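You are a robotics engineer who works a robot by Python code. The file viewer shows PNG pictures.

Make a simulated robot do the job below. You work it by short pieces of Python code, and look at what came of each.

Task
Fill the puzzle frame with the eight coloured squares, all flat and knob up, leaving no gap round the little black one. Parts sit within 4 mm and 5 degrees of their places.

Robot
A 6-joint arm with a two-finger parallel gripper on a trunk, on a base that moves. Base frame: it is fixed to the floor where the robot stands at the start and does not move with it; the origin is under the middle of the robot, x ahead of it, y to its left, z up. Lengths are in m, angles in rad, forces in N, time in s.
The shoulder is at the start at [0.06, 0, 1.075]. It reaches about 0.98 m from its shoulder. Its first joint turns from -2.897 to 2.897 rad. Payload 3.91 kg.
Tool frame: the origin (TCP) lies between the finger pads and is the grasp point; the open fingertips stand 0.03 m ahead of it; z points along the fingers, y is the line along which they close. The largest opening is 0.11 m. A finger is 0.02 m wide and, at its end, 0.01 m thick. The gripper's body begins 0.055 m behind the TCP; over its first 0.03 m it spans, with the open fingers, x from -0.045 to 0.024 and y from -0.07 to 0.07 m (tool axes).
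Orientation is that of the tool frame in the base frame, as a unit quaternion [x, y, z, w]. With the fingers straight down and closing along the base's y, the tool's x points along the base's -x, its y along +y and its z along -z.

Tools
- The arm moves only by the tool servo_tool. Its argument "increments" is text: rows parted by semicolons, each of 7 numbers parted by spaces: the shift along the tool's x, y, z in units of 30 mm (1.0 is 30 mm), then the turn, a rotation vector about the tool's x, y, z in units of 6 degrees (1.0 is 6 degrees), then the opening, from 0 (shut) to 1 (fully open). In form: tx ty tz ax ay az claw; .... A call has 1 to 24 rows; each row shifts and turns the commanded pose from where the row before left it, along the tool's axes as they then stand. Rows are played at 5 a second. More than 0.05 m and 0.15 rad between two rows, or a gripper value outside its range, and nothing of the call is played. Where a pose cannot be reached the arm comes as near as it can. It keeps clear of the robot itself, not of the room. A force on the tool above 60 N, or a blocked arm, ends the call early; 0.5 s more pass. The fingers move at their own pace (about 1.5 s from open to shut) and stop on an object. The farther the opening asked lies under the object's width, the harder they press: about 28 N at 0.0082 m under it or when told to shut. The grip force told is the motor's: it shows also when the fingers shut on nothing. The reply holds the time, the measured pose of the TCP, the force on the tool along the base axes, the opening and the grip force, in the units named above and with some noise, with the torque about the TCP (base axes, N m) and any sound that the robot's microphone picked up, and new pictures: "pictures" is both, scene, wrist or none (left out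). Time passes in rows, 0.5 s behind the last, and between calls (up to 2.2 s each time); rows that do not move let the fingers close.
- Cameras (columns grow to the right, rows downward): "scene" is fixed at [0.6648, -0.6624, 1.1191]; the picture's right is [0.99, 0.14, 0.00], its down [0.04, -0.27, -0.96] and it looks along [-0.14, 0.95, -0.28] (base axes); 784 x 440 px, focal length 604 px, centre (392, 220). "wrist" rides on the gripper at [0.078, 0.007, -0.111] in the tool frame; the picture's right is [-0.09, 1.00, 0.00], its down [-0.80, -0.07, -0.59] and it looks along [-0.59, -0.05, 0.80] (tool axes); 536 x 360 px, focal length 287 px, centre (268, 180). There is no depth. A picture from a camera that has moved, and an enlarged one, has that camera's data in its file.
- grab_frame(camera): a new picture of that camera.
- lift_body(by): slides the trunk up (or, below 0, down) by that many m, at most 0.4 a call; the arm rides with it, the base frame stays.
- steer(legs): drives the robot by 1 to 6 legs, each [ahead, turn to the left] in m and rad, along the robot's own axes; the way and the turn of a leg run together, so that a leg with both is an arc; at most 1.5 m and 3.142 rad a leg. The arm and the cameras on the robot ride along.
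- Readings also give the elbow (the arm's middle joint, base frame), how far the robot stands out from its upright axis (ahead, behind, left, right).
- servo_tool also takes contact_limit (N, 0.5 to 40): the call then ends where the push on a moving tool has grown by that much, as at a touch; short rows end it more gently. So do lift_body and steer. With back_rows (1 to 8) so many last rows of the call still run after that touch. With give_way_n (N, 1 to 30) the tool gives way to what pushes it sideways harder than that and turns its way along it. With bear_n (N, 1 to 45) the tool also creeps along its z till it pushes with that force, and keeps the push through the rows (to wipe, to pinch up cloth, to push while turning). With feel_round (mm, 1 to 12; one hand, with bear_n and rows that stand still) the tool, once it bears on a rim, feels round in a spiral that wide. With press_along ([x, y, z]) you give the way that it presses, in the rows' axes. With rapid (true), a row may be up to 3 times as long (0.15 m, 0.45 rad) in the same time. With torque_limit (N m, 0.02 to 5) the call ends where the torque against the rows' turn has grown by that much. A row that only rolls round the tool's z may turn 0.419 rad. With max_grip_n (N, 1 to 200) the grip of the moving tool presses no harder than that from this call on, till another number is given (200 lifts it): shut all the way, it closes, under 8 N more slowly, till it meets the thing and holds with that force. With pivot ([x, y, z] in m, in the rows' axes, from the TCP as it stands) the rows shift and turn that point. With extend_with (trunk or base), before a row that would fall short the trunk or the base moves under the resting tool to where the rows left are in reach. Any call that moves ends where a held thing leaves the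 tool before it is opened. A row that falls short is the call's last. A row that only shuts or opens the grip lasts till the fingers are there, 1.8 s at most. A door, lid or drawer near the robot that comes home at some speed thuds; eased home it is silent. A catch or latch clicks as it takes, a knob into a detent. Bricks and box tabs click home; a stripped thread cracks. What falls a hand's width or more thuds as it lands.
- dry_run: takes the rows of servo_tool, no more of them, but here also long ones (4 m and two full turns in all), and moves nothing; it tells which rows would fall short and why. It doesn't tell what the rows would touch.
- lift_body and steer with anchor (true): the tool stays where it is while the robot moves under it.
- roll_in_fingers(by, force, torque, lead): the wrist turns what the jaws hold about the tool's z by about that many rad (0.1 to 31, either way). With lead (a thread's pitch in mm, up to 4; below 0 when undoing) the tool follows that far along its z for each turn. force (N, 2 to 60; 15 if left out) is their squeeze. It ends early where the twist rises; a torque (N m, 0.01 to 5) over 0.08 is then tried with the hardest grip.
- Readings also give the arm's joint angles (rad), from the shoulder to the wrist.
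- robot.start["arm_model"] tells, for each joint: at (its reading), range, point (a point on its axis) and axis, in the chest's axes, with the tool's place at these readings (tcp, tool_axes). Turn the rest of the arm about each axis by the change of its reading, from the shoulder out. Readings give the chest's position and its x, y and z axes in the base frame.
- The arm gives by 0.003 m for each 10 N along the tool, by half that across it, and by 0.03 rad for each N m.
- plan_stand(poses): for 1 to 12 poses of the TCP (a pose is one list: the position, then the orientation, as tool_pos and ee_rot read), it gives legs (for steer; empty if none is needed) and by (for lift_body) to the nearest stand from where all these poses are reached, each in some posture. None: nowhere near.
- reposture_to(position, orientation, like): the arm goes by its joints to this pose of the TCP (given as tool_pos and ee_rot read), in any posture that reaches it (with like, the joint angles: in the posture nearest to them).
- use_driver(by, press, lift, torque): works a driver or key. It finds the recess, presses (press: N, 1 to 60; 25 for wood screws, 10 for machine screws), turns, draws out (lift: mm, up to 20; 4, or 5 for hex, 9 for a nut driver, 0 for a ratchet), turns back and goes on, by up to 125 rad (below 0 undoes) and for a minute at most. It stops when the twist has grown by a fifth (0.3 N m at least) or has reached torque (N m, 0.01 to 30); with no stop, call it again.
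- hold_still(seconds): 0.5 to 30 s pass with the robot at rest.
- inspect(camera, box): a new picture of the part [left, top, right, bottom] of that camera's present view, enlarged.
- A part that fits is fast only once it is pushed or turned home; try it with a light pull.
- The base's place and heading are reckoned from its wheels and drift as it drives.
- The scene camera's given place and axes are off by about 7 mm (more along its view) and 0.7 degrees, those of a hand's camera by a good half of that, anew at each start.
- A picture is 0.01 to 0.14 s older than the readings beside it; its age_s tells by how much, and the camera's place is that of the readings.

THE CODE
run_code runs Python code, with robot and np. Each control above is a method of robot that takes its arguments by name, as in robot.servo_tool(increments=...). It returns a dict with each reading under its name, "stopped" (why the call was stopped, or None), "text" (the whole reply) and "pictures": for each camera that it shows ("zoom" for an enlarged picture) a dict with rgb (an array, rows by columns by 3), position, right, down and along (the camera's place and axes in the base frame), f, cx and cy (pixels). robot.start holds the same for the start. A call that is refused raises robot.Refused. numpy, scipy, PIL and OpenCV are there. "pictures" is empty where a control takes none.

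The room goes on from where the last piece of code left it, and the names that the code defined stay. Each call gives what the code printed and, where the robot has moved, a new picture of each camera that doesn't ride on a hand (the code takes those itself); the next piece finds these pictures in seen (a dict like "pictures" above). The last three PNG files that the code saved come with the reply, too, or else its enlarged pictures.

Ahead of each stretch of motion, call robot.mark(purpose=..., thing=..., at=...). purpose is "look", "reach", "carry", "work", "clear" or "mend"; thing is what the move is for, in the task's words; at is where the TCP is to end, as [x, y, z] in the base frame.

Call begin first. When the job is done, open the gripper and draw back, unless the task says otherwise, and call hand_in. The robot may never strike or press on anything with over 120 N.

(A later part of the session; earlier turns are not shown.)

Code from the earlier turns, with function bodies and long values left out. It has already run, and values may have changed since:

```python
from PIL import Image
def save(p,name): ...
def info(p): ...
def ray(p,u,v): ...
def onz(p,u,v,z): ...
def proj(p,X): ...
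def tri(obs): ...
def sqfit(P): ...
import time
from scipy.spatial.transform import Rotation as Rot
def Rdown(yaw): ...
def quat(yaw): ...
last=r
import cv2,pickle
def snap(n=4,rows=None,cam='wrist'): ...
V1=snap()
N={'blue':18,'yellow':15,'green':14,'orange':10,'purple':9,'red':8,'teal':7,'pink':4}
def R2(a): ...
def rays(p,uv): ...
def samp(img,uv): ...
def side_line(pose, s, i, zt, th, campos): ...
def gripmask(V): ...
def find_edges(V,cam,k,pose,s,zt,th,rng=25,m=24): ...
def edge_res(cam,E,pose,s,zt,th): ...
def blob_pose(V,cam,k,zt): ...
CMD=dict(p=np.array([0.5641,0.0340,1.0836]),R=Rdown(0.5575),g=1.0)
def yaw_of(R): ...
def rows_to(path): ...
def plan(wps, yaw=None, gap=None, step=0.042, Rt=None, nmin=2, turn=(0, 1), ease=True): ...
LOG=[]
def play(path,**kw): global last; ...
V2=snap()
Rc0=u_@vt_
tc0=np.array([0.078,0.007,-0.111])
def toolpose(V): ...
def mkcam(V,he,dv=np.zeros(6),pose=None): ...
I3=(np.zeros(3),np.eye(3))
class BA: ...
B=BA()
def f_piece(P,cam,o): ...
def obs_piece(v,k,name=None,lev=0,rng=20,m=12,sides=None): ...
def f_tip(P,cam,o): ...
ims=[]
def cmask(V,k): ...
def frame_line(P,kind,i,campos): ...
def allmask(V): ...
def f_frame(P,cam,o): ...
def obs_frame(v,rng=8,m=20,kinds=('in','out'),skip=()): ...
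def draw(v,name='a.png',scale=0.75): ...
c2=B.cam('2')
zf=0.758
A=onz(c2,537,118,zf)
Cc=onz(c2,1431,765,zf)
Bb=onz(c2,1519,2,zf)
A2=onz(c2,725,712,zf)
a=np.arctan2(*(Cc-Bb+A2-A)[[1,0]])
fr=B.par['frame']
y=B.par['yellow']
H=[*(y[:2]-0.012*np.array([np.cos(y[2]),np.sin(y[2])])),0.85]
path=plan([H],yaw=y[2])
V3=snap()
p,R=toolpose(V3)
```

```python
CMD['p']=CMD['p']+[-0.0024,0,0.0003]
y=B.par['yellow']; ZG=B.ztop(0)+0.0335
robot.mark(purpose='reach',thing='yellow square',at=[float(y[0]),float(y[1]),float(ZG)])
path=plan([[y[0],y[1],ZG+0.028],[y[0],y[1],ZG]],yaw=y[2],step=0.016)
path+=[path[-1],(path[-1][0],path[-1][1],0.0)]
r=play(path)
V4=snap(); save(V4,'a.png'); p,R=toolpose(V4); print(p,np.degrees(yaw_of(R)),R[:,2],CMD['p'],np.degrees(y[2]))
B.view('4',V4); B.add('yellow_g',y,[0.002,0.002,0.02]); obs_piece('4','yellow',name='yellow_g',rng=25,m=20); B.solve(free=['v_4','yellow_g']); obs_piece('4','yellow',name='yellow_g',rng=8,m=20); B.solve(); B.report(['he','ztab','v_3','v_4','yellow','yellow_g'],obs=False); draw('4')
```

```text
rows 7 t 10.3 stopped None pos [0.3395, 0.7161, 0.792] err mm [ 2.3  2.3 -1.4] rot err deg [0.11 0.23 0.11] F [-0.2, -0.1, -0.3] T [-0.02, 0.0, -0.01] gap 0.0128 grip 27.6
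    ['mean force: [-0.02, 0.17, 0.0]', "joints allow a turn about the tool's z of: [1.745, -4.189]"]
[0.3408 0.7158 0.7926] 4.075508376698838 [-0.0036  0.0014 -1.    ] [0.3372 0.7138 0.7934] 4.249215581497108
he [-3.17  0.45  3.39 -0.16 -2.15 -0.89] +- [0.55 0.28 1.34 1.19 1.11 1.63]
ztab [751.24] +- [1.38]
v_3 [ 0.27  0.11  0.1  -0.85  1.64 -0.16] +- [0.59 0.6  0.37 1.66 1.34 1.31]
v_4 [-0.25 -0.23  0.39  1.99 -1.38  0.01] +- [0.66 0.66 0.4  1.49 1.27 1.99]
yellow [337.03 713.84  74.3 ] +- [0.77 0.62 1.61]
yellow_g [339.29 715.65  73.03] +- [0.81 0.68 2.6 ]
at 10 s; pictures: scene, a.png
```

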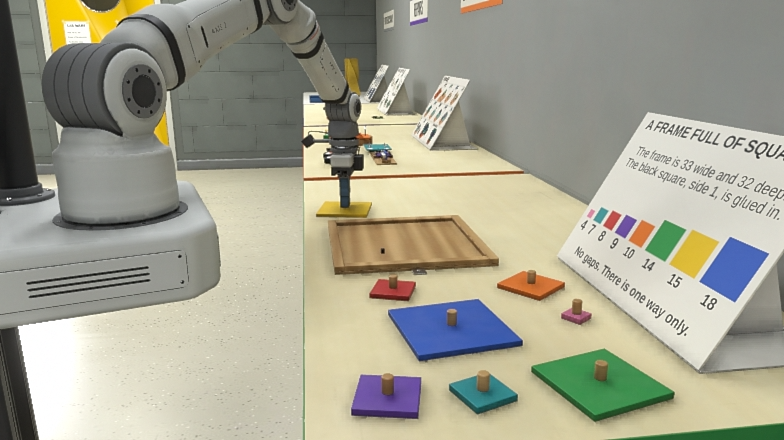

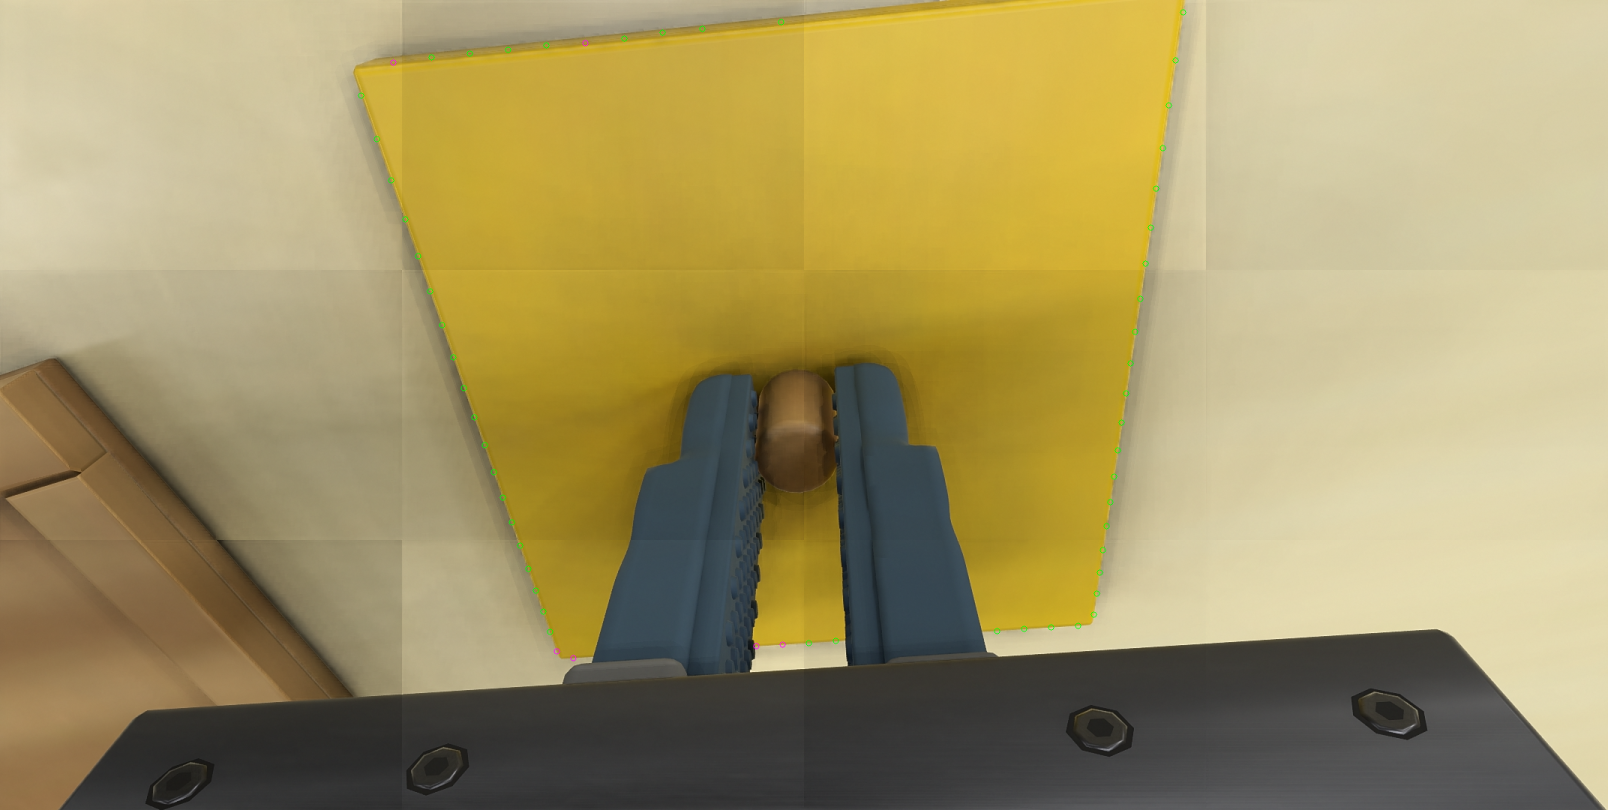

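```python
AM=robot.start['arm_model']
def fk(q):
    p=np.array(AM['tcp']);R=np.array(AM['tool_axes']).T
    for j in range(6,-1,-1):
        ax=np.array(AM['axis'][j]); 
        if not ax.any(): continue
        Q=Rot.from_rotvec(ax/np.linalg.norm(ax)*(q[j]-AM['at'][j])).as_matrix(); c=np.array(AM['point'][j])
        p=c+Q@(p-c);R=Q@R
    return p,R
for r,v in zip(LOG,'234'):
    p,R=fk(r['joint angles']); C=np.array(r['chest axes']).T
    print(r['robot x, y, heading'],r['chest position'],r['chest axes'][0],r['trunk travel left (down, up)'],r['joint angles'])
    C0=Rot.from_euler('z',0.5565).as_matrix()
    print('  fk',np.array(r['chest position'])+C@p,' fk fixed',np.array([0.1336,0.0263,1.075])+C0@p,np.degrees(yaw_of(C0@R)).round(2),(C0@R)[:,2],'read',r['tool_pos'],'cam',toolpose(B.views[v])[0])
print(LOG[-1]['text'])
for i in range(3): print(info(robot.grab_frame(camera='wrist')['pictures']['wrist']))
```

```text
[0.1365, 0.0261, 0.559] [0.1334, 0.0262, 1.0755] [0.8491, 0.5282, -0.0001] [-0.5, 0.11] [-0.482, 0.365, 0.0, 1.977, -0.005, 0.803, 0.766]
  fk [0.423  0.4617 1.    ]  fk fixed [0.4232 0.4618 0.9996] 15.81 [ 0.0014 -0.0047 -1.    ] read [0.424, 0.462, 1.0006] cam [0.423  0.46   1.0004]
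[0.1365, 0.0261, 0.559] [0.1334, 0.0263, 1.0756] [0.8491, 0.5282, -0.0001] [-0.5, 0.11] [-0.805, 1.009, 0.0, 1.237, 0.003, 0.895, 1.285]
  fk [0.3233 0.7146 0.8501]  fk fixed [0.3235 0.7146 0.8496] 4.27 [-0.0022  0.0011 -1.    ] read [0.3251, 0.713, 0.8492] cam [0.3232 0.7128 0.8498]
[0.1365, 0.0261, 0.559] [0.1334, 0.0264, 1.0755] [0.8491, 0.5282, -0.0002] [-0.5, 0.11] [-0.782, 1.115, 0.0, 1.19, 0.003, 0.836, 1.262]
  fk [0.3394 0.7159 0.7929]  fk fixed [0.3397 0.7159 0.7925] 4.26 [-0.0021  0.0012 -1.    ] read [0.3395, 0.7161, 0.792] cam [0.3408 0.7158 0.7926]
clock: 10.3
tool_pos: [0.3395, 0.7161, 0.792]
ee_rot: [-0.038, 0.999, 0.001, -0.002]
ft_force: [-0.2, -0.1, -0.3]
mean force: [-0.02, 0.17, 0.0]
torque: [-0.02, 0.0, -0.01]
finger_gap: 0.0128
gripper_force: 27.6
joint angles: [-0.782, 1.115, 0.0, 1.19, 0.003, 0.836, 1.262]
elbow: [0.2716, 0.4217, 1.2172]
joints allow a turn about the tool's z of: [1.745, -4.189]
trunk travel left (down, up): [-0.5, 0.11]
robot x, y, heading: [0.1365, 0.0261, 0.559]
stands out: [0.599, 0.26, 0.542, 0.263]
chest position: [0.1334, 0.0264, 1.0755]
chest axes: [[0.8491, 0.5282, -0.0002], [-0.5282, 0.8491, -0.0001], [0.0001, 0.0002, 1.0]]
{'position': array([0.2629, 0.7171, 0.9039]), 'right': array([0.0155, 0.9999, 0.0011]), 'down': array([ 0.8062, -0.0131,  0.5915]), 'along': array([ 0.5914, -0.0082, -0.8063]), 'f': 287.4, 'cx': 268.0, 'cy': 180.0, 'age_s': 0.038}
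{'position': array([0.2629, 0.7171, 0.9039]), 'right': array([0.0155, 0.9999, 0.0011]), 'down': array([ 0.8062, -0.0131,  0.5915]), 'along': array([ 0.5914, -0.0082, -0.8063]), 'f': 287.4, 'cx': 268.0, 'cy': 180.0, 'age_s': 0.038}
{'position': array([0.2629, 0.7171, 0.9039]), 'right': array([0.0155, 0.9999, 0.0011]), 'down': array([ 0.8062, -0.0131,  0.5915]), 'along': array([ 0.5914, -0.0082, -0.8063]), 'f': 287.4, 'cx': 268.0, 'cy': 180.0, 'age_s': 0.038}
at 10 s; pictures: none, as the robot has not moved
```

```python
C0=Rot.from_euler('z',0.5565).as_matrix()
def fkw(r):
    p,R=fk(r['joint angles']); u,_,vt=np.linalg.svd(R)
    return np.array([0.1335,0.0263,r['chest position'][2]])+C0@p,C0@u@vt
def toolpose_cam(V):
    Rc=np.array([V['right'],V['down'],V['along']]).T; u,_,vt=np.linalg.svd(Rc); Rt=(u@vt)@Rc0.T
    return V['position']-Rt@tc0,Rt
def toolpose(V): return V['fk']
V1['fk']=fkw({'joint angles':[0.616,0.045,0.0,2.147,0.0,0.949,-0.616],'chest position':[0,0,1.0755]})
for V,r in zip((V2,V3,V4),LOG): V['fk']=fkw(r)
for v in '1234': B.view(v,B.views[v],sp=0.0005,sr=0.0015)
F0=np.diag([-1.,1,-1])
def held_T(h):
    return np.array(h[:3]),F0@Rot.from_rotvec([h[3],h[4],0]).as_matrix()@Rot.from_euler('z',h[5]).as_matrix()
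def cam_in_piece(P,V,h):
    c=mkcam(V,P['he'],pose=I3); t,R=held_T(h)
    return dict(c,position=R.T@(c['position']-t),right=R.T@c['right'],down=R.T@c['down'],along=R.T@c['along'])
def f_held(P,cam,o): return edge_res(cam_in_piece(P,B.views[o['v']],P[o['name']]),o['E'],np.zeros(3),B.size(o['k'],P),0,P['th'][0])
def obs_held(v,k,name,rng=20,m=16):
    V=B.views[v]; E=find_edges(V,cam_in_piece(B.par,V,B.par[name]),k,np.zeros(3),B.size(k),0,B.par['th'][0],rng=rng,m=m)
    B.obs=[o for o in B.obs if not(o.get('v')==v and o['name']==name)]
    if len(E): B.obs.append(dict(v=v,name=name,k=k,E=E,fn=f_held))
def held_from(v,name,lev=0):
    c=B.cam(v); q=B.par[name]; t=c['tR'].T@(np.array([q[0],q[1],B.ztop(lev)])-c['tp'])
    M=F0@c['tR'].T@Rot.from_euler('z',q[2]).as_matrix(); a=np.arctan2(M[1,0],M[0,0])
    rv=Rot.from_matrix(M@Rot.from_euler('z',-a).as_matrix()).as_rotvec()
    return np.array([*t,rv[0],rv[1],a])
B.solve(); B.report(['he','ztab','th','gap','floor','frame','fin','v_1','v_2','v_3','v_4','yellow','yellow_g'],obs=False)
h=held_from('4','yellow_g'); print('held',h)
def slot(k,off=(0,0)):
    a,b={'blue':(23,24),'yellow':(24.5,7.5),'teal':(13.5,11.5),'red':(13,4),'green':(7,26),'pink':(12,17),'orange':(5,14),'purple':(4.5,4.5)}[k]
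    fr=B.par['frame']; return fr[:2]+R2(fr[2])@(np.array([a-16,b-16.5])*0.008+np.array(off)/1000)
def inframe(xy,k=None):
    fr=B.par['frame']; return R2(-fr[2])@(np.array(xy[:2])-(fr[:2] if k is None else slot(k)))*1000
def tool_for(xy,zt,h,nq=0,dyaw=0):
    # tool pose that holds the piece's top centre at xy,zt, square to the frame
    yaw=B.par['frame'][2]+nq*np.pi/2-h[5]+dyaw; R=Rdown(yaw)
    return np.array([*xy,zt])-R@h[:3],yaw
for v in '234': print(v,B.cam(v)['tp'])
CMD['p']=CMD['p']+[0.001,0.0018,-0.0003]
T,yw=tool_for(slot('yellow',(-2.5,2.5)),B.ztop(1),h); print(T,np.degrees(yw))
robot.mark(purpose='carry',thing='yellow square',at=[float(x) for x in T])
path=plan([CMD['p']+[0,0,0.05],T+[0,0,0.044],T+[0,0,0.016]],yaw=yw,step=0.036,turn=(0.1,0.85))
r=play(path)
def newview(name):
    V=snap(); V['fk']=fkw(last); V['cmd']=(CMD['p'].copy(),CMD['R'].copy()); B.view(name,V,sp=0.0005,sr=0.0015)
    print('view',name,'fk-cmd mm',((V['fk'][0]-CMD['p'])*1000).round(2),'deg',np.degrees(Rot.from_matrix(V['fk'][1]@CMD['R'].T).as_rotvec()).round(2)); return V
V5=newview('5'); B.add('h_yellow',h,[0.002,0.002,0.001,0.02,0.02,0.02]); obs_held('5','yellow','h_yellow'); obs_frame('5',rng=12); draw('5')
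```

```text
he [-3.45  0.52  3.49 -0.35 -0.99  0.44] +- [0.53 0.25 1.33 0.98 0.89 1.28]
ztab [751.07] +- [1.33]
th [8.66] +- [0.14]
gap [1.05] +- [0.1]
floor [6.14] +- [0.34]
frame [512.28 475.08 283.04] +- [0.6  0.38 1.16]
fin [128.12 132.12] +- [0.19 0.21]
v_1 [ 0.09 -0.09 -0.16  0.48 -1.23  0.66] +- [0.47 0.46 0.36 1.   1.06 0.96]
v_2 [-0.36  0.22  0.32 -0.51  0.89 -0.67] +- [0.32 0.36 0.34 1.03 0.99 0.93]
v_3 [ 0.26 -0.14 -0.17 -1.11  1.46  0.21] +- [0.43 0.43 0.27 1.32 1.1  1.05]
v_4 [-0.07 -0.12  0.02  1.45 -1.12 -0.  ] +- [0.49 0.49 0.29 1.22 1.04 1.5 ]
yellow [337.39 715.6   74.46] +- [0.65 0.47 1.34]
yellow_g [338.41 715.75  75.01] +- [0.68 0.51 2.01]
held [ 0.001   0.      0.0333 -0.0027 -0.0007  0.0006]
2 [0.4228 0.462  1.0004]
3 [0.3237 0.7145 0.85  ]
4 [0.3395 0.7157 0.793 ]
[0.5956 0.4269 0.7992] 16.18123572308052
rows 15 t 13.9 stopped None pos [0.5971, 0.4256, 0.8141] err mm [ 1.5 -1.3 -1.1] rot err deg [-0.13  0.1  -0.08] F [0.5, -0.4, -0.9] T [-0.01, 0.0, 0.02] gap 0.0128 grip 28.3
    ["joints allow a turn about the tool's z of: [2.443, -3.316]"]
view 5 fk-cmd mm [ 0.61 -0.32  0.21] deg [ 0.09  0.03 -0.15]
at 14 s; pictures: scene, a.png
```

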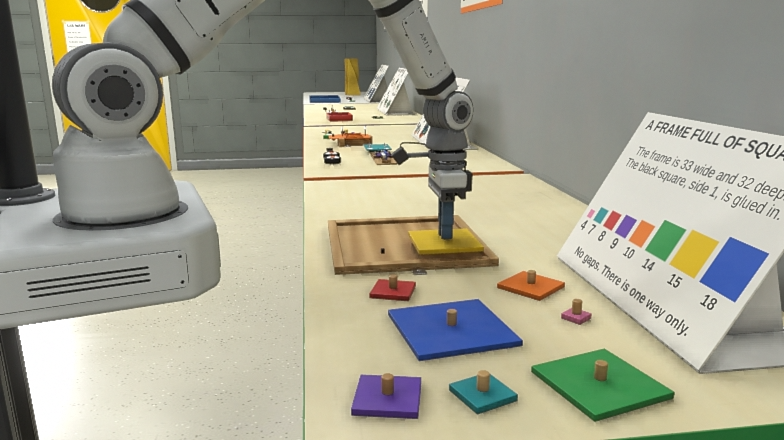

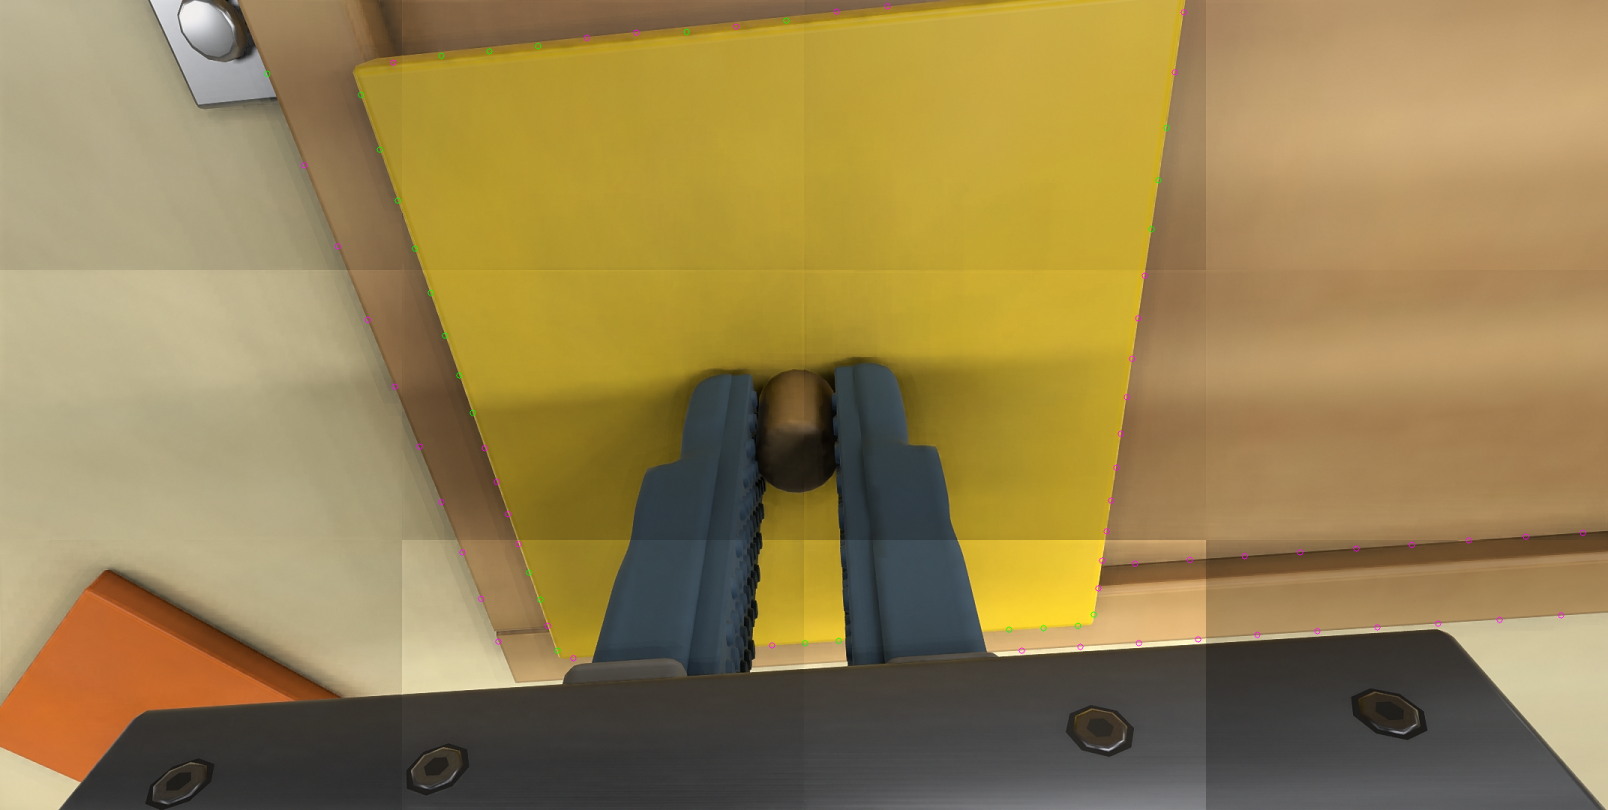

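```python
obs_piece('5','orange',rng=15)
B.solve(free=['v_5','h_yellow']); obs_held('5','yellow','h_yellow',rng=6); obs_frame('5',rng=5); obs_piece('5','orange',rng=6); B.solve()
B.report(['he','ztab','th','gap','floor','rimh','frame','fin','v_5','h_yellow'],obs=False)
def obsrep(v):
    for o,r in zip(B.obs,B.res(B.par)):
        if o.get('v')==v:
            r=r*o.get('sig',0.6); print('  ',v,o['name'],len(r),'med|r| %.2f'%np.median(np.abs(r)),{int(i):(int((o['E'][:,0]==i).sum()),round(float(np.median(r[o['E'][:,0]==i])),2)) for i in np.unique(o['E'][:,0])})
obsrep('5')
def held_world(v,name):
    c=B.cam(v); t,R=held_T(B.par[name]); Rw=c['tR']@R
    return c['tp']+c['tR']@t,np.arctan2(Rw[1,0],Rw[0,0]),Rw
def wrapq(a): return (a+np.pi/4)%(np.pi/2)-np.pi/4
def held_state(v,k):
    X,a,Rw=held_world(v,'h_'+k)
    print(k,'off slot mm',inframe(X,k).round(2),'above seat',round((X[2]-B.ztop(1))*1000,2),'yaw off deg',np.degrees(wrapq(a-B.par['frame'][2])).round(2),'tilt',Rw[:2,2])
    return X,wrapq(a-B.par['frame'][2])
X,da=held_state('5','yellow')
```

```text
he [-3.55  0.46  3.67 -0.44 -0.78 -0.11] +- [0.45 0.24 0.81 0.9  0.84 1.21]
ztab [751.18] +- [0.84]
th [8.6] +- [0.14]
gap [1.03] +- [0.1]
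floor [6.17] +- [0.34]
rimh [8.85] +- [0.41]
frame [512.33 475.14 283.13] +- [0.52 0.33 1.09]
fin [128.1  132.06] +- [0.19 0.2 ]
v_5 [-0.01 -0.12 -0.74 -0.26  0.46  2.1 ] +- [0.36 0.31 0.35 1.13 1.21 0.95]
h_yellow [ 1.01  0.22 33.25 -9.07 -0.82  1.01] +- [0.43 0.17 0.79 2.61 1.54 1.32]
   5 h_yellow 44 med|r| 0.23 {0: (7, -1.76), 1: (16, 0.09), 2: (5, -0.04), 3: (16, 0.18)}
   5 frame_in 9 med|r| 0.07 {0: (9, -0.07)}
   5 frame_out 10 med|r| 0.14 {3: (10, -0.12)}
   5 orange 18 med|r| 0.11 {2: (9, -0.04), 3: (9, 0.09)}
yellow off slot mm [-2.09  2.13] above seat 15.46 yaw off deg -0.01 tilt [-0.0023  0.0071]
at 14 s; pictures: none, as the robot has not moved
```

```python
def delta_to(X,k,off,dz): return np.array([*slot(k,off),B.ztop(1)+dz/1000])-X
p0=CMD['p'].copy()
w1=p0+delta_to(X,'yellow',(-1.6,1.6),3); w2=p0+delta_to(X,'yellow',(0.5,-0.5),0.6); w3=p0+delta_to(X,'yellow',(0.5,-0.5),-0.5)
R=CMD['R']
path=[(p0+(w1-p0)*s,R,0.0) for s in (0.3,0.7,1)]+[((w1+w2)/2,R,0.0),(w2,R,0.0),(w3,R,0.0)]
robot.mark(purpose='carry',thing='yellow square',at=[float(x) for x in w3])
r=play(path,contact_limit=10)
V6=newview('6'); B.add('h_yellow2',B.par['h_yellow'],[0.001,0.001,0.001,0.02,0.02,0.02]); obs_held('6','yellow','h_yellow2'); obs_frame('6',rng=10)
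B.solve(free=['v_6','h_yellow2']); obs_held('6','yellow','h_yellow2',rng=6); obs_frame('6',rng=5); obs_piece('6','orange',rng=8); B.solve(free=['v_6','h_yellow2']); obsrep('6')
B.report(['v_6','h_yellow2'],obs=False)
X,a,Rw=held_world('6','h_yellow2'); print(inframe(X,'yellow'),(X[2]-B.ztop(1))*1000,np.degrees(a-B.par['frame'][2]),Rw[:2,2]); draw('6')
```

```text
rows 6 t 15.2 stopped None pos [0.6, 0.4232, 0.7981] err mm [ 1.2 -1.9 -1.1] rot err deg [-0.15  0.21 -0.08] F [0.0, 0.0, -1.1] T [0.03, 0.02, 0.0] gap 0.0128 grip 28.2
    ["joints allow a turn about the tool's z of: [2.443, -3.316]"]
view 6 fk-cmd mm [ 1.21 -0.33  0.97] deg [ 0.02  0.12 -0.03]
   6 h_yellow2 44 med|r| 0.14 {0: (7, -3.04), 1: (16, 0.06), 2: (5, -0.22), 3: (16, 0.05)}
   6 frame_in 9 med|r| 0.04 {0: (9, -0.02)}
   6 frame_out 10 med|r| 0.22 {3: (10, -0.12)}
   6 orange 11 med|r| 0.15 {2: (7, -0.11), 3: (4, 0.13)}
v_6 [ 0.21  0.23 -0.68  1.06  0.23  0.44] +- [0.25 0.11 0.26 0.94 1.12 0.69]
h_yellow2 [  0.77   0.41  33.31 -17.28  -3.91   0.03] +- [0.04 0.06 0.04 2.33 1.14 0.47]
[ 1.5732 -0.1941] 0.2614721457661062 -0.046384427501925486 [-0.0063  0.0142]
at 15 s; pictures: scene, a.png
```

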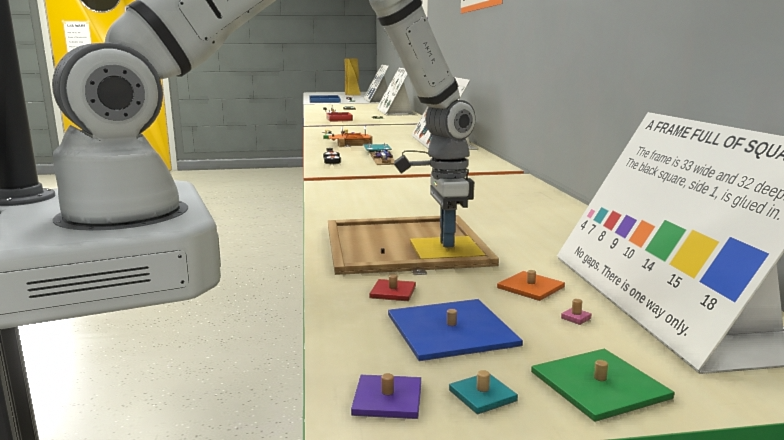

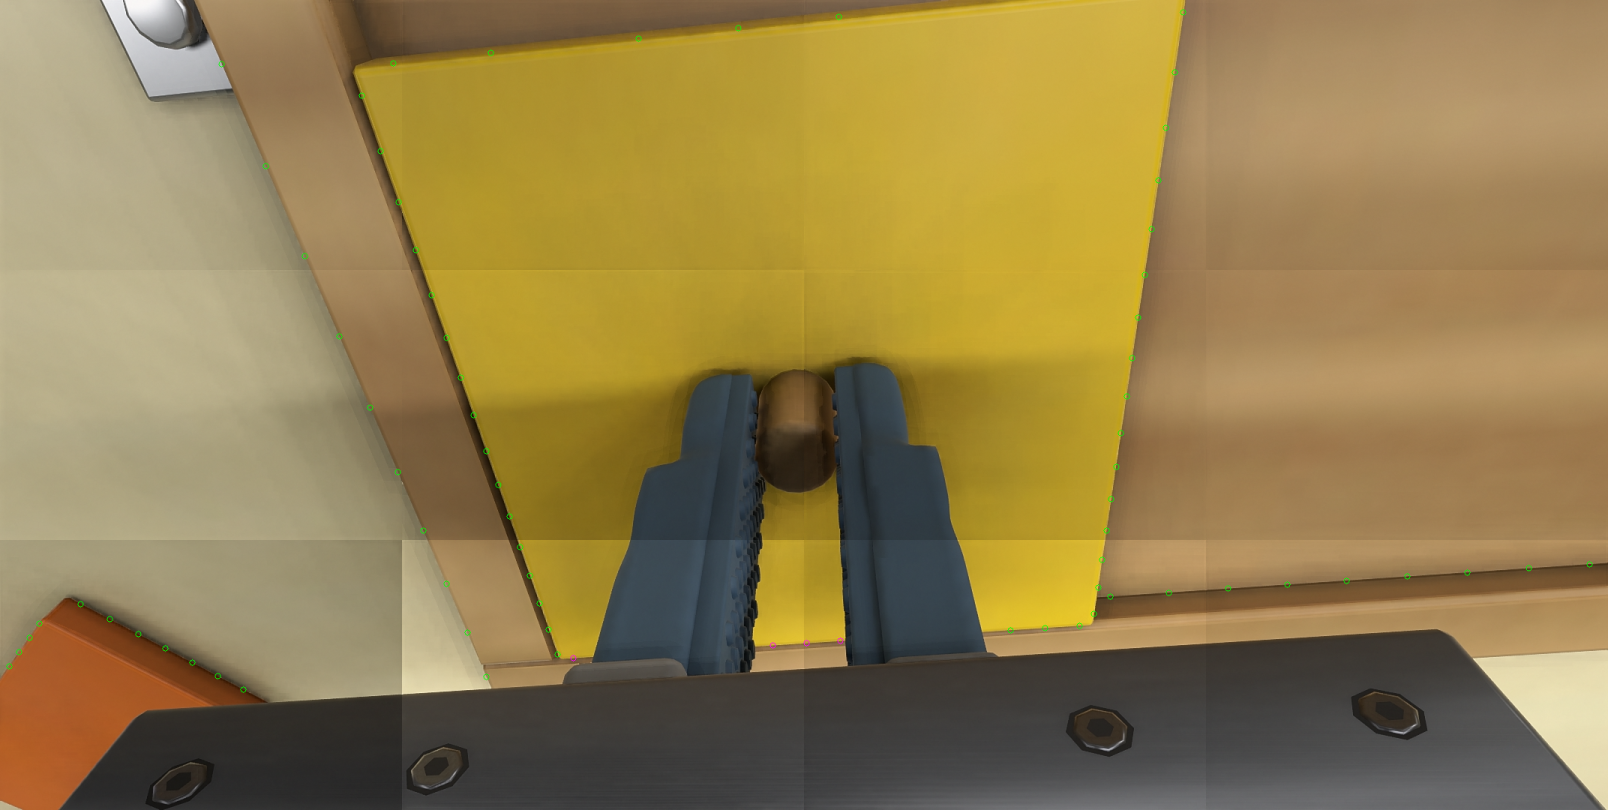

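```python
def zoomgrid(boxes,name='a.png',cam='wrist',scale=1.5,cols=2):
    ims=[robot.inspect(camera=cam,box=b)['pictures']['zoom'] for b in boxes]
    rows=[np.hstack([p['rgb'] for p in ims[i:i+cols]]) for i in range(0,len(ims),cols)]
    im=np.vstack(rows); Image.fromarray(cv2.resize(im,None,fx=scale,fy=scale,interpolation=cv2.INTER_CUBIC)).save(name); return ims
zz=zoomgrid([[90,5,150,45],[225,195,285,235],[150,190,210,230],[330,185,390,225]])
p=robot.inspect(camera='scene',box=[400,215,510,275])['pictures']['zoom']; save(p,'b.png')
```

```text
at 15 s; pictures: a.png, b.png
```

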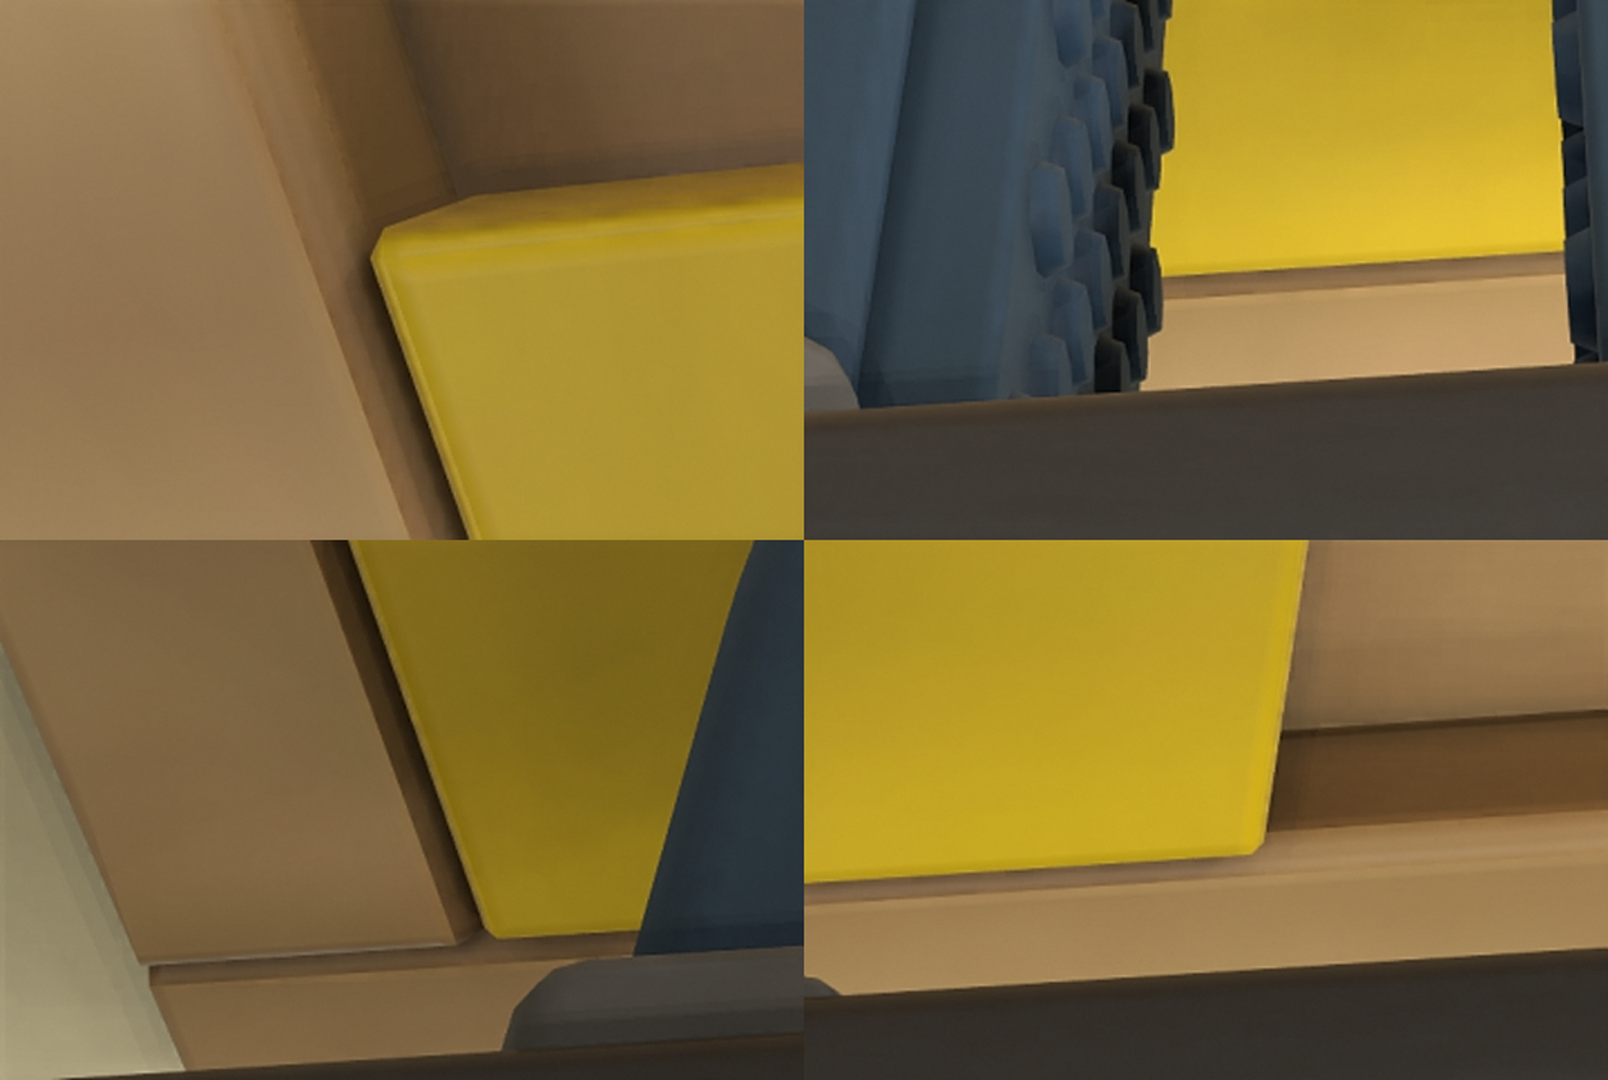

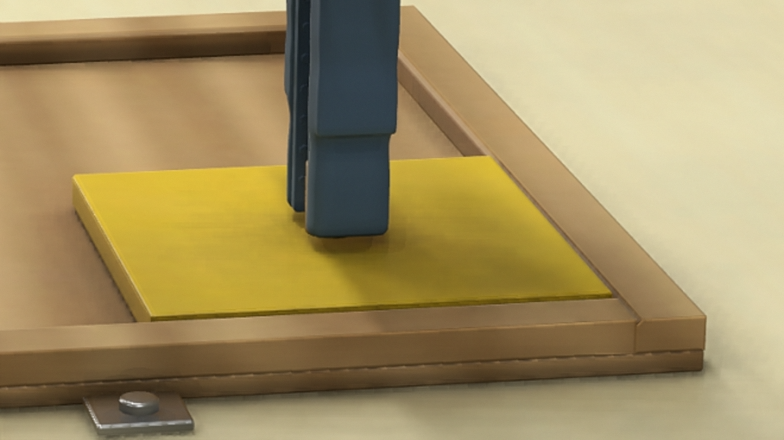

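```python
def find_edges(V,cam,k,pose,s,zt,th,rng=25,m=24):
    key='m_'+k
    if key not in V: V[key]=cv2.GaussianBlur(cmask(V,k).astype(np.uint8)*255,(0,0),0.8)
    M=V[key]; G=gripmask(V); H,W=M.shape
    if 'f32' not in V: V['f32']=V['rgb'].astype(np.float32)
    out=[]
    for i in range(4):
        P,t,n,fc=side_line(pose,s,i,zt,th,cam['position'])
        for l in np.linspace(-1,1,m)*(s/2-0.003):
            X=P+t*l
            if (X-cam['position'])@cam['along']<0.03: continue
            u0=proj(cam,X); tt=proj(cam,X+t*1e-3)-u0; tt/=np.linalg.norm(tt); nn=np.array([tt[1],-tt[0]])
            if not(-rng<u0[0]<W+rng and -rng<u0[1]<H+rng): continue
            if nn@(proj(cam,X+n*1e-3)-u0)<0: nn=-nn
            d=np.arange(-rng-8,rng+16,0.25); uv=u0+d[:,None]*nn
            pr=samp(M,uv[None])[0]>127
            ins=(uv[:,0]>2)&(uv[:,0]<W-2)&(uv[:,1]>2)&(uv[:,1]<H-2)
            idx=[j for j in np.where(pr[:-1]&~pr[1:])[0] if 24<j<len(d)-25 and pr[j-20:j].mean()>0.8 and pr[j+1:j+21].mean()<0.1 and ins[j-20:j+21].all()]
            if not idx: continue
            j=max(idx,key=lambda j:d[j]) if rng<=10 else min(idx,key=lambda j:abs(d[j]))
            q=uv[j]
            if G[int(q[1]),int(q[0])]: continue
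            col=np.mean([samp(V['f32'],(uv+tt*o)[None])[0] for o in (-2,-1,0,1,2)],0)
            for it in range(2):
                ci=col[j-12:j-7].mean(0);co=col[j+8:j+13].mean(0)
                e=ci-(ci@co)/(co@co)*co
                al=col[j-9:j+10]@e/(ci@e+1e-6)
                de=d[j-9]-0.125+np.clip(al,0,1).sum()*0.25
                j=int(np.clip(round((de-d[0])/0.25),14,len(d)-15))
            out.append((i,*(u0+de*nn)))
    return np.array(out).reshape(-1,3)
fr=B.par['frame']; R=CMD['R']
w=CMD['p']+[*(R2(fr[2])@[0,-0.0004]),-0.001]
b=B.par['blue']; yb=b[2]+np.radians(22)
H=[*(b[:2]-0.012*np.array([np.cos(yb),np.sin(yb)])),0.855]
robot.mark(purpose='clear',thing='yellow square',at=[float(w[0]),float(w[1]),0.85])
r=play([(w,R,0.0),(w,R,0.0),(w,R,0.034/0.11)])
robot.mark(purpose='reach',thing='blue square',at=[float(b[0]),float(b[1]),0.793])
path=plan([CMD['p']+[0,0,0.062],H],yaw=yb,turn=(0.12,0.95))
r=play(path)
V7=newview('7')
for k in ['blue','red','teal','orange','pink','green','purple']: obs_piece('7',k,rng=20)
B.solve(free=['v_7'])
t=time.time()
for o in list(B.obs):
    if o['fn'] is f_piece: obs_piece(o['v'],o['k'],name=o['name'],lev=o['lev'],rng=8)
    if o['fn'] is f_held: obs_held(o['v'],o['k'],o['name'],rng=8)
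B.solve(); print(time.time()-t); B.report(); draw('7')
```

```text
rows 3 t 16.3 stopped None pos [0.6006, 0.4233, 0.7979] err mm [ 1.7 -1.4 -0.3] rot err deg [-0.15  0.21 -0.08] F [-0.3, 0.3, 0.8] T [0.0, -0.03, 0.0] gap 0.0338 grip 0.1
    ['mean force: [-0.36, 0.21, 0.18]', "joints allow a turn about the tool's z of: [2.443, -3.316]"]
rows 11 t 19.0 stopped None pos [0.617, 0.0924, 0.854] err mm [ 1.5 -3.3 -1. ] rot err deg [ 0.09 -0.21 -0.24] F [0.3, -0.4, -0.4] T [0.01, 0.04, 0.02] gap 0.0338 grip 0.0
    ["joints allow a turn about the tool's z of: [3.665, -2.269]"]
view 7 fk-cmd mm [-0.53 -1.24 -0.51] deg [ 0.12 -0.08 -0.21]
28.86546301841736
he [-3.53  0.69  3.62  0.6  -0.73  0.95] +- [0.4  0.22 0.64 0.78 0.77 1.03]
ztab [751.27] +- [0.65]
th [8.66] +- [0.11]
unit [8.01] +- [0.01]
gap [1.37] +- [0.08]
floor [5.99] +- [0.32]
padoff [0.88] +- [0.25]
tipz [29.82] +- [0.73]
v_1 [-0.32  0.08  0.17  0.15 -0.76 -0.7 ] +- [0.36 0.35 0.32 0.87 0.87 0.73]
v_2 [-0.46  0.05  0.5   0.48  0.46 -0.56] +- [0.27 0.3  0.3  0.88 0.89 0.7 ]
blue [623.65 103.91 419.21] +- [0.46 0.38 1.06]
green [799.39 -16.45 544.51] +- [0.55 0.52 1.35]
orange [ 743.87  275.86 -617.21] +- [0.44 0.36 1.66]
red [524.56 226.5  -64.74] +- [0.42 0.32 1.46]
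teal [665.95 -57.53 632.44] +- [0.53 0.5  2.05]
pink [ 799.13  163.98 -669.23] +- [0.49 0.43 6.84]
purple [561.89 -78.62  49.33] +- [0.55 0.51 3.29]
yellow [337.56 715.48  73.88] +- [0.54 0.43 1.24]
frame [512.4  474.93 282.84] +- [0.44 0.29 0.93]
fin [128.17 132.12] +- [0.17 0.19]
rimw [18.1] +- [0.2]
rimh [8.91] +- [0.4]
v_3 [ 0.45 -0.23 -0.17 -0.8   0.57 -0.22] +- [0.39 0.39 0.22 1.31 1.14 0.95]
v_4 [-0.08 -0.12  0.03  0.66 -0.26 -0.  ] +- [0.49 0.49 0.23 1.46 1.1  1.5 ]
yellow_g [338.5  715.71  74.39] +- [0.6  0.51 1.89]
v_5 [-0.19 -0.19 -0.49 -0.65  0.64  1.88] +- [0.32 0.26 0.33 1.07 1.18 0.85]
h_yellow [ 1.1   0.07 33.33 -2.6   0.26 -0.41] +- [0.37 0.16 0.61 1.93 1.26 1.15]
v_6 [ 0.01  0.17 -0.41  0.56  0.28  0.31] +- [0.32 0.26 0.32 1.08 1.19 0.9 ]
h_yellow2 [ 0.91  0.05 33.19 -3.03  3.78  0.64] +- [0.37 0.16 0.61 2.07 1.33 1.13]
v_7 [ 0.51  0.11  0.37  0.18 -0.93 -0.56] +- [0.32 0.33 0.22 0.97 0.83 0.75]
   None tips 14 med|r| 0.50 [ 0.8 -1.4  0.4 -0.2  0.3  0.6 -0.8  0.2  0.3  0.4 -0.8  0.6  0.8  0. ]
   1 frame_in 16 med|r| 0.25 [-0.26, -0.14, 0.09, 0.39]
   2 frame_in 54 med|r| 0.08 [0.25, -0.03, -0.05, 0.01]
   2 frame_out 45 med|r| 0.15 [-0.06, -0.15, 0.11]
   3 frame_in 5 med|r| 0.19 [-0.23, -0.02]
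   5 frame_in 9 med|r| 0.08 [-0.05]
   5 frame_out 10 med|r| 0.03 [-0.03]
   6 frame_in 9 med|r| 0.08 [0.02]
   6 frame_out 10 med|r| 0.08 [-0.05]
   1 blue 48 med|r| 0.20 [-0.23, 0.19, 0.04, -0.01]
   1 green 36 med|r| 0.06 [-0.01, -0.02, -0.1, -0.03]
   1 orange 48 med|r| 0.11 [0.12, -0.1, 0.26, 0.01]
   1 red 48 med|r| 0.16 [0.24, 0.11, 0.01, 0.23]
   1 teal 48 med|r| 0.20 [-0.18, 0.18, -0.25, 0.22]
   1 pink 40 med|r| 0.07 [0.11, -0.06, 0.08, -0.02]
   1 purple 19 med|r| 0.05 [0.01, -0.06, -0.02]
   2 red 48 med|r| 0.09 [0.11, 0.17, 0.04, -0.02]
   2 blue 21 med|r| 0.18 [-0.35, -0.13]
   2 orange 27 med|r| 0.19 [-0.19, -0.14, -0.22]
   2 yellow 18 med|r| 0.03 [0.03, -0.02]
   3 yellow 37 med|r| 0.13 [0.19, -0.05, 0.13, -0.03]
   4 yellow_g 37 med|r| 0.21 [-2.55, 0.1, -0.21, -0.0]
   5 h_yellow 50 med|r| 0.24 [-0.29, 0.06, -0.07, 0.06]
   5 orange 18 med|r| 0.07 [-0.01, 0.03]
   6 h_yellow2 51 med|r| 0.27 [-0.63, 0.06, -0.12, 0.16]
   6 orange 11 med|r| 0.04 [-0.02, 0.05]
   7 blue 31 med|r| 0.28 [-0.08, 0.29, -1.21, 0.36]
   7 red 48 med|r| 0.15 [-1.11, 0.07, -0.3, 0.08]
   7 teal 17 med|r| 0.08 [-0.0, 0.08]
   7 green 29 med|r| 0.05 [-0.07, 0.0, 0.01]
at 19 s; pictures: scene, a.png
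```

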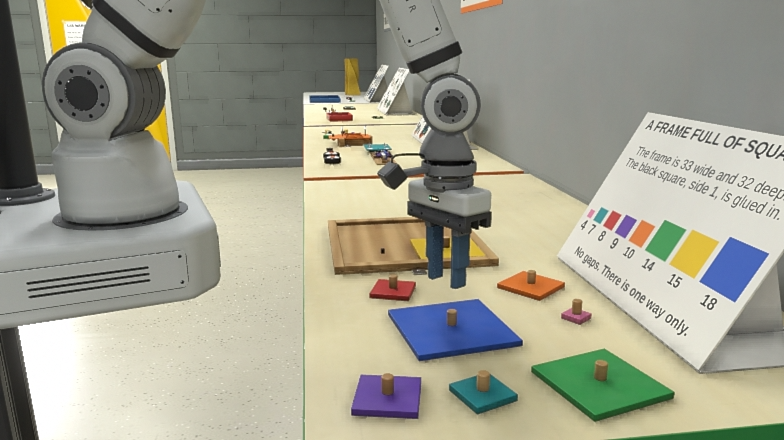

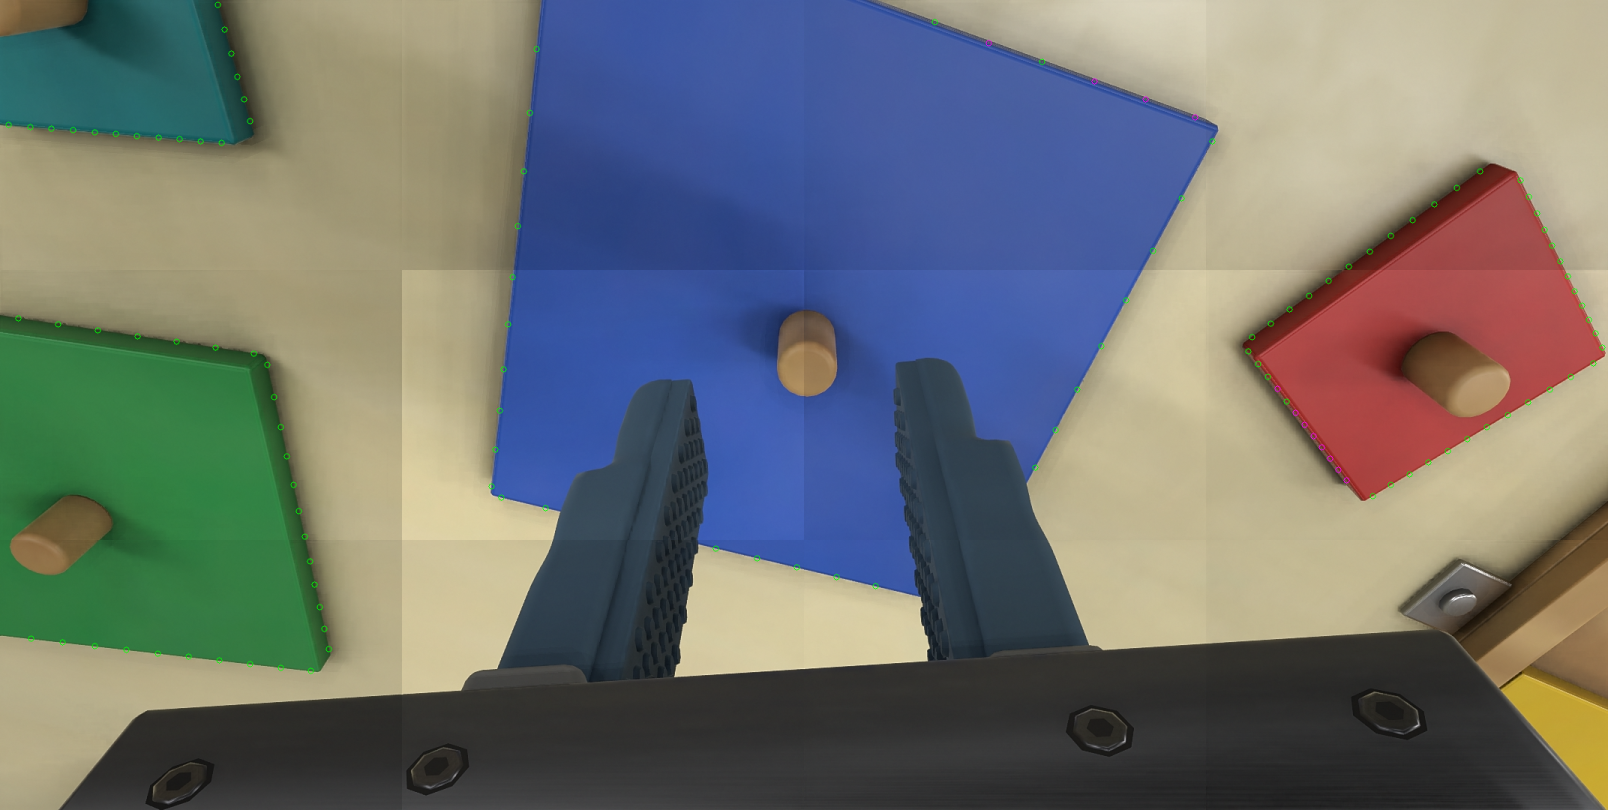

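```python
def grasp(k,yaw,vname,dx=0.0):
    q=B.par[k]; ZG=B.ztop(0)+0.0335
    robot.mark(purpose='reach',thing=k+' square',at=[float(q[0]),float(q[1]),float(ZG)])
    path=plan([[q[0],q[1],ZG+0.028],[q[0],q[1],ZG]],yaw=yaw,step=0.016)
    path+=[path[-1],(path[-1][0],path[-1][1],0.0)]
    r=play(path); newview(vname)
    B.add(k+'_g',q,[0.002,0.002,0.03]); obs_piece(vname,k,name=k+'_g',rng=30,m=24)
    for kk in LOOSE:
        if kk!=k: obs_piece(vname,kk,rng=15)
    B.solve(free=['v_'+vname,k+'_g']); obs_piece(vname,k,name=k+'_g',rng=8,m=24); B.solve(free=['v_'+vname,k+'_g'])
    obsrep(vname); h=held_from(vname,k+'_g'); print('moved by grip mm',((B.par[k+'_g']-q)*1000).round(2),'held',h)
    h0=h.copy(); B.add('h_'+k,h0,[0.0007,0.0007,0.0003,0.003,0.003,0.02]); LOOSE.remove(k)
    return r,h
LOOSE=['blue','green','orange','purple','red','teal','pink']
r,h=grasp('blue',yb,'8'); draw('8')
```

```text
rows 8 t 21.2 stopped None pos [0.6241, 0.1016, 0.7919] err mm [ 0.5 -2.3 -1.5] rot err deg [ 0.04 -0.11 -0.24] F [0.4, -1.1, 0.3] T [0.01, -0.01, 0.01] gap 0.0132 grip 27.7
    ['mean force: [-0.02, 0.19, -0.11]', "joints allow a turn about the tool's z of: [3.665, -2.269]"]
view 8 fk-cmd mm [ 0.14 -0.54 -0.05] deg [ 0.06 -0.15 -0.22]
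   8 green 10 med|r| 1.07 {1: (8, -1.13), 2: (2, -0.66)}
   8 red 23 med|r| 0.26 {0: (12, -0.33), 1: (3, 0.19), 3: (8, -0.23)}
   8 teal 1 med|r| 0.87 {1: (1, -0.87)}
   8 blue_g 55 med|r| 0.21 {0: (7, -0.52), 1: (19, -0.15), 2: (9, -0.14), 3: (20, -0.14)}
moved by grip mm [ 0.86 -0.42 -1.17] held [ 0.0002 -0.      0.0335  0.0007  0.0024 -0.381 ]
at 21 s; pictures: scene, a.png
```

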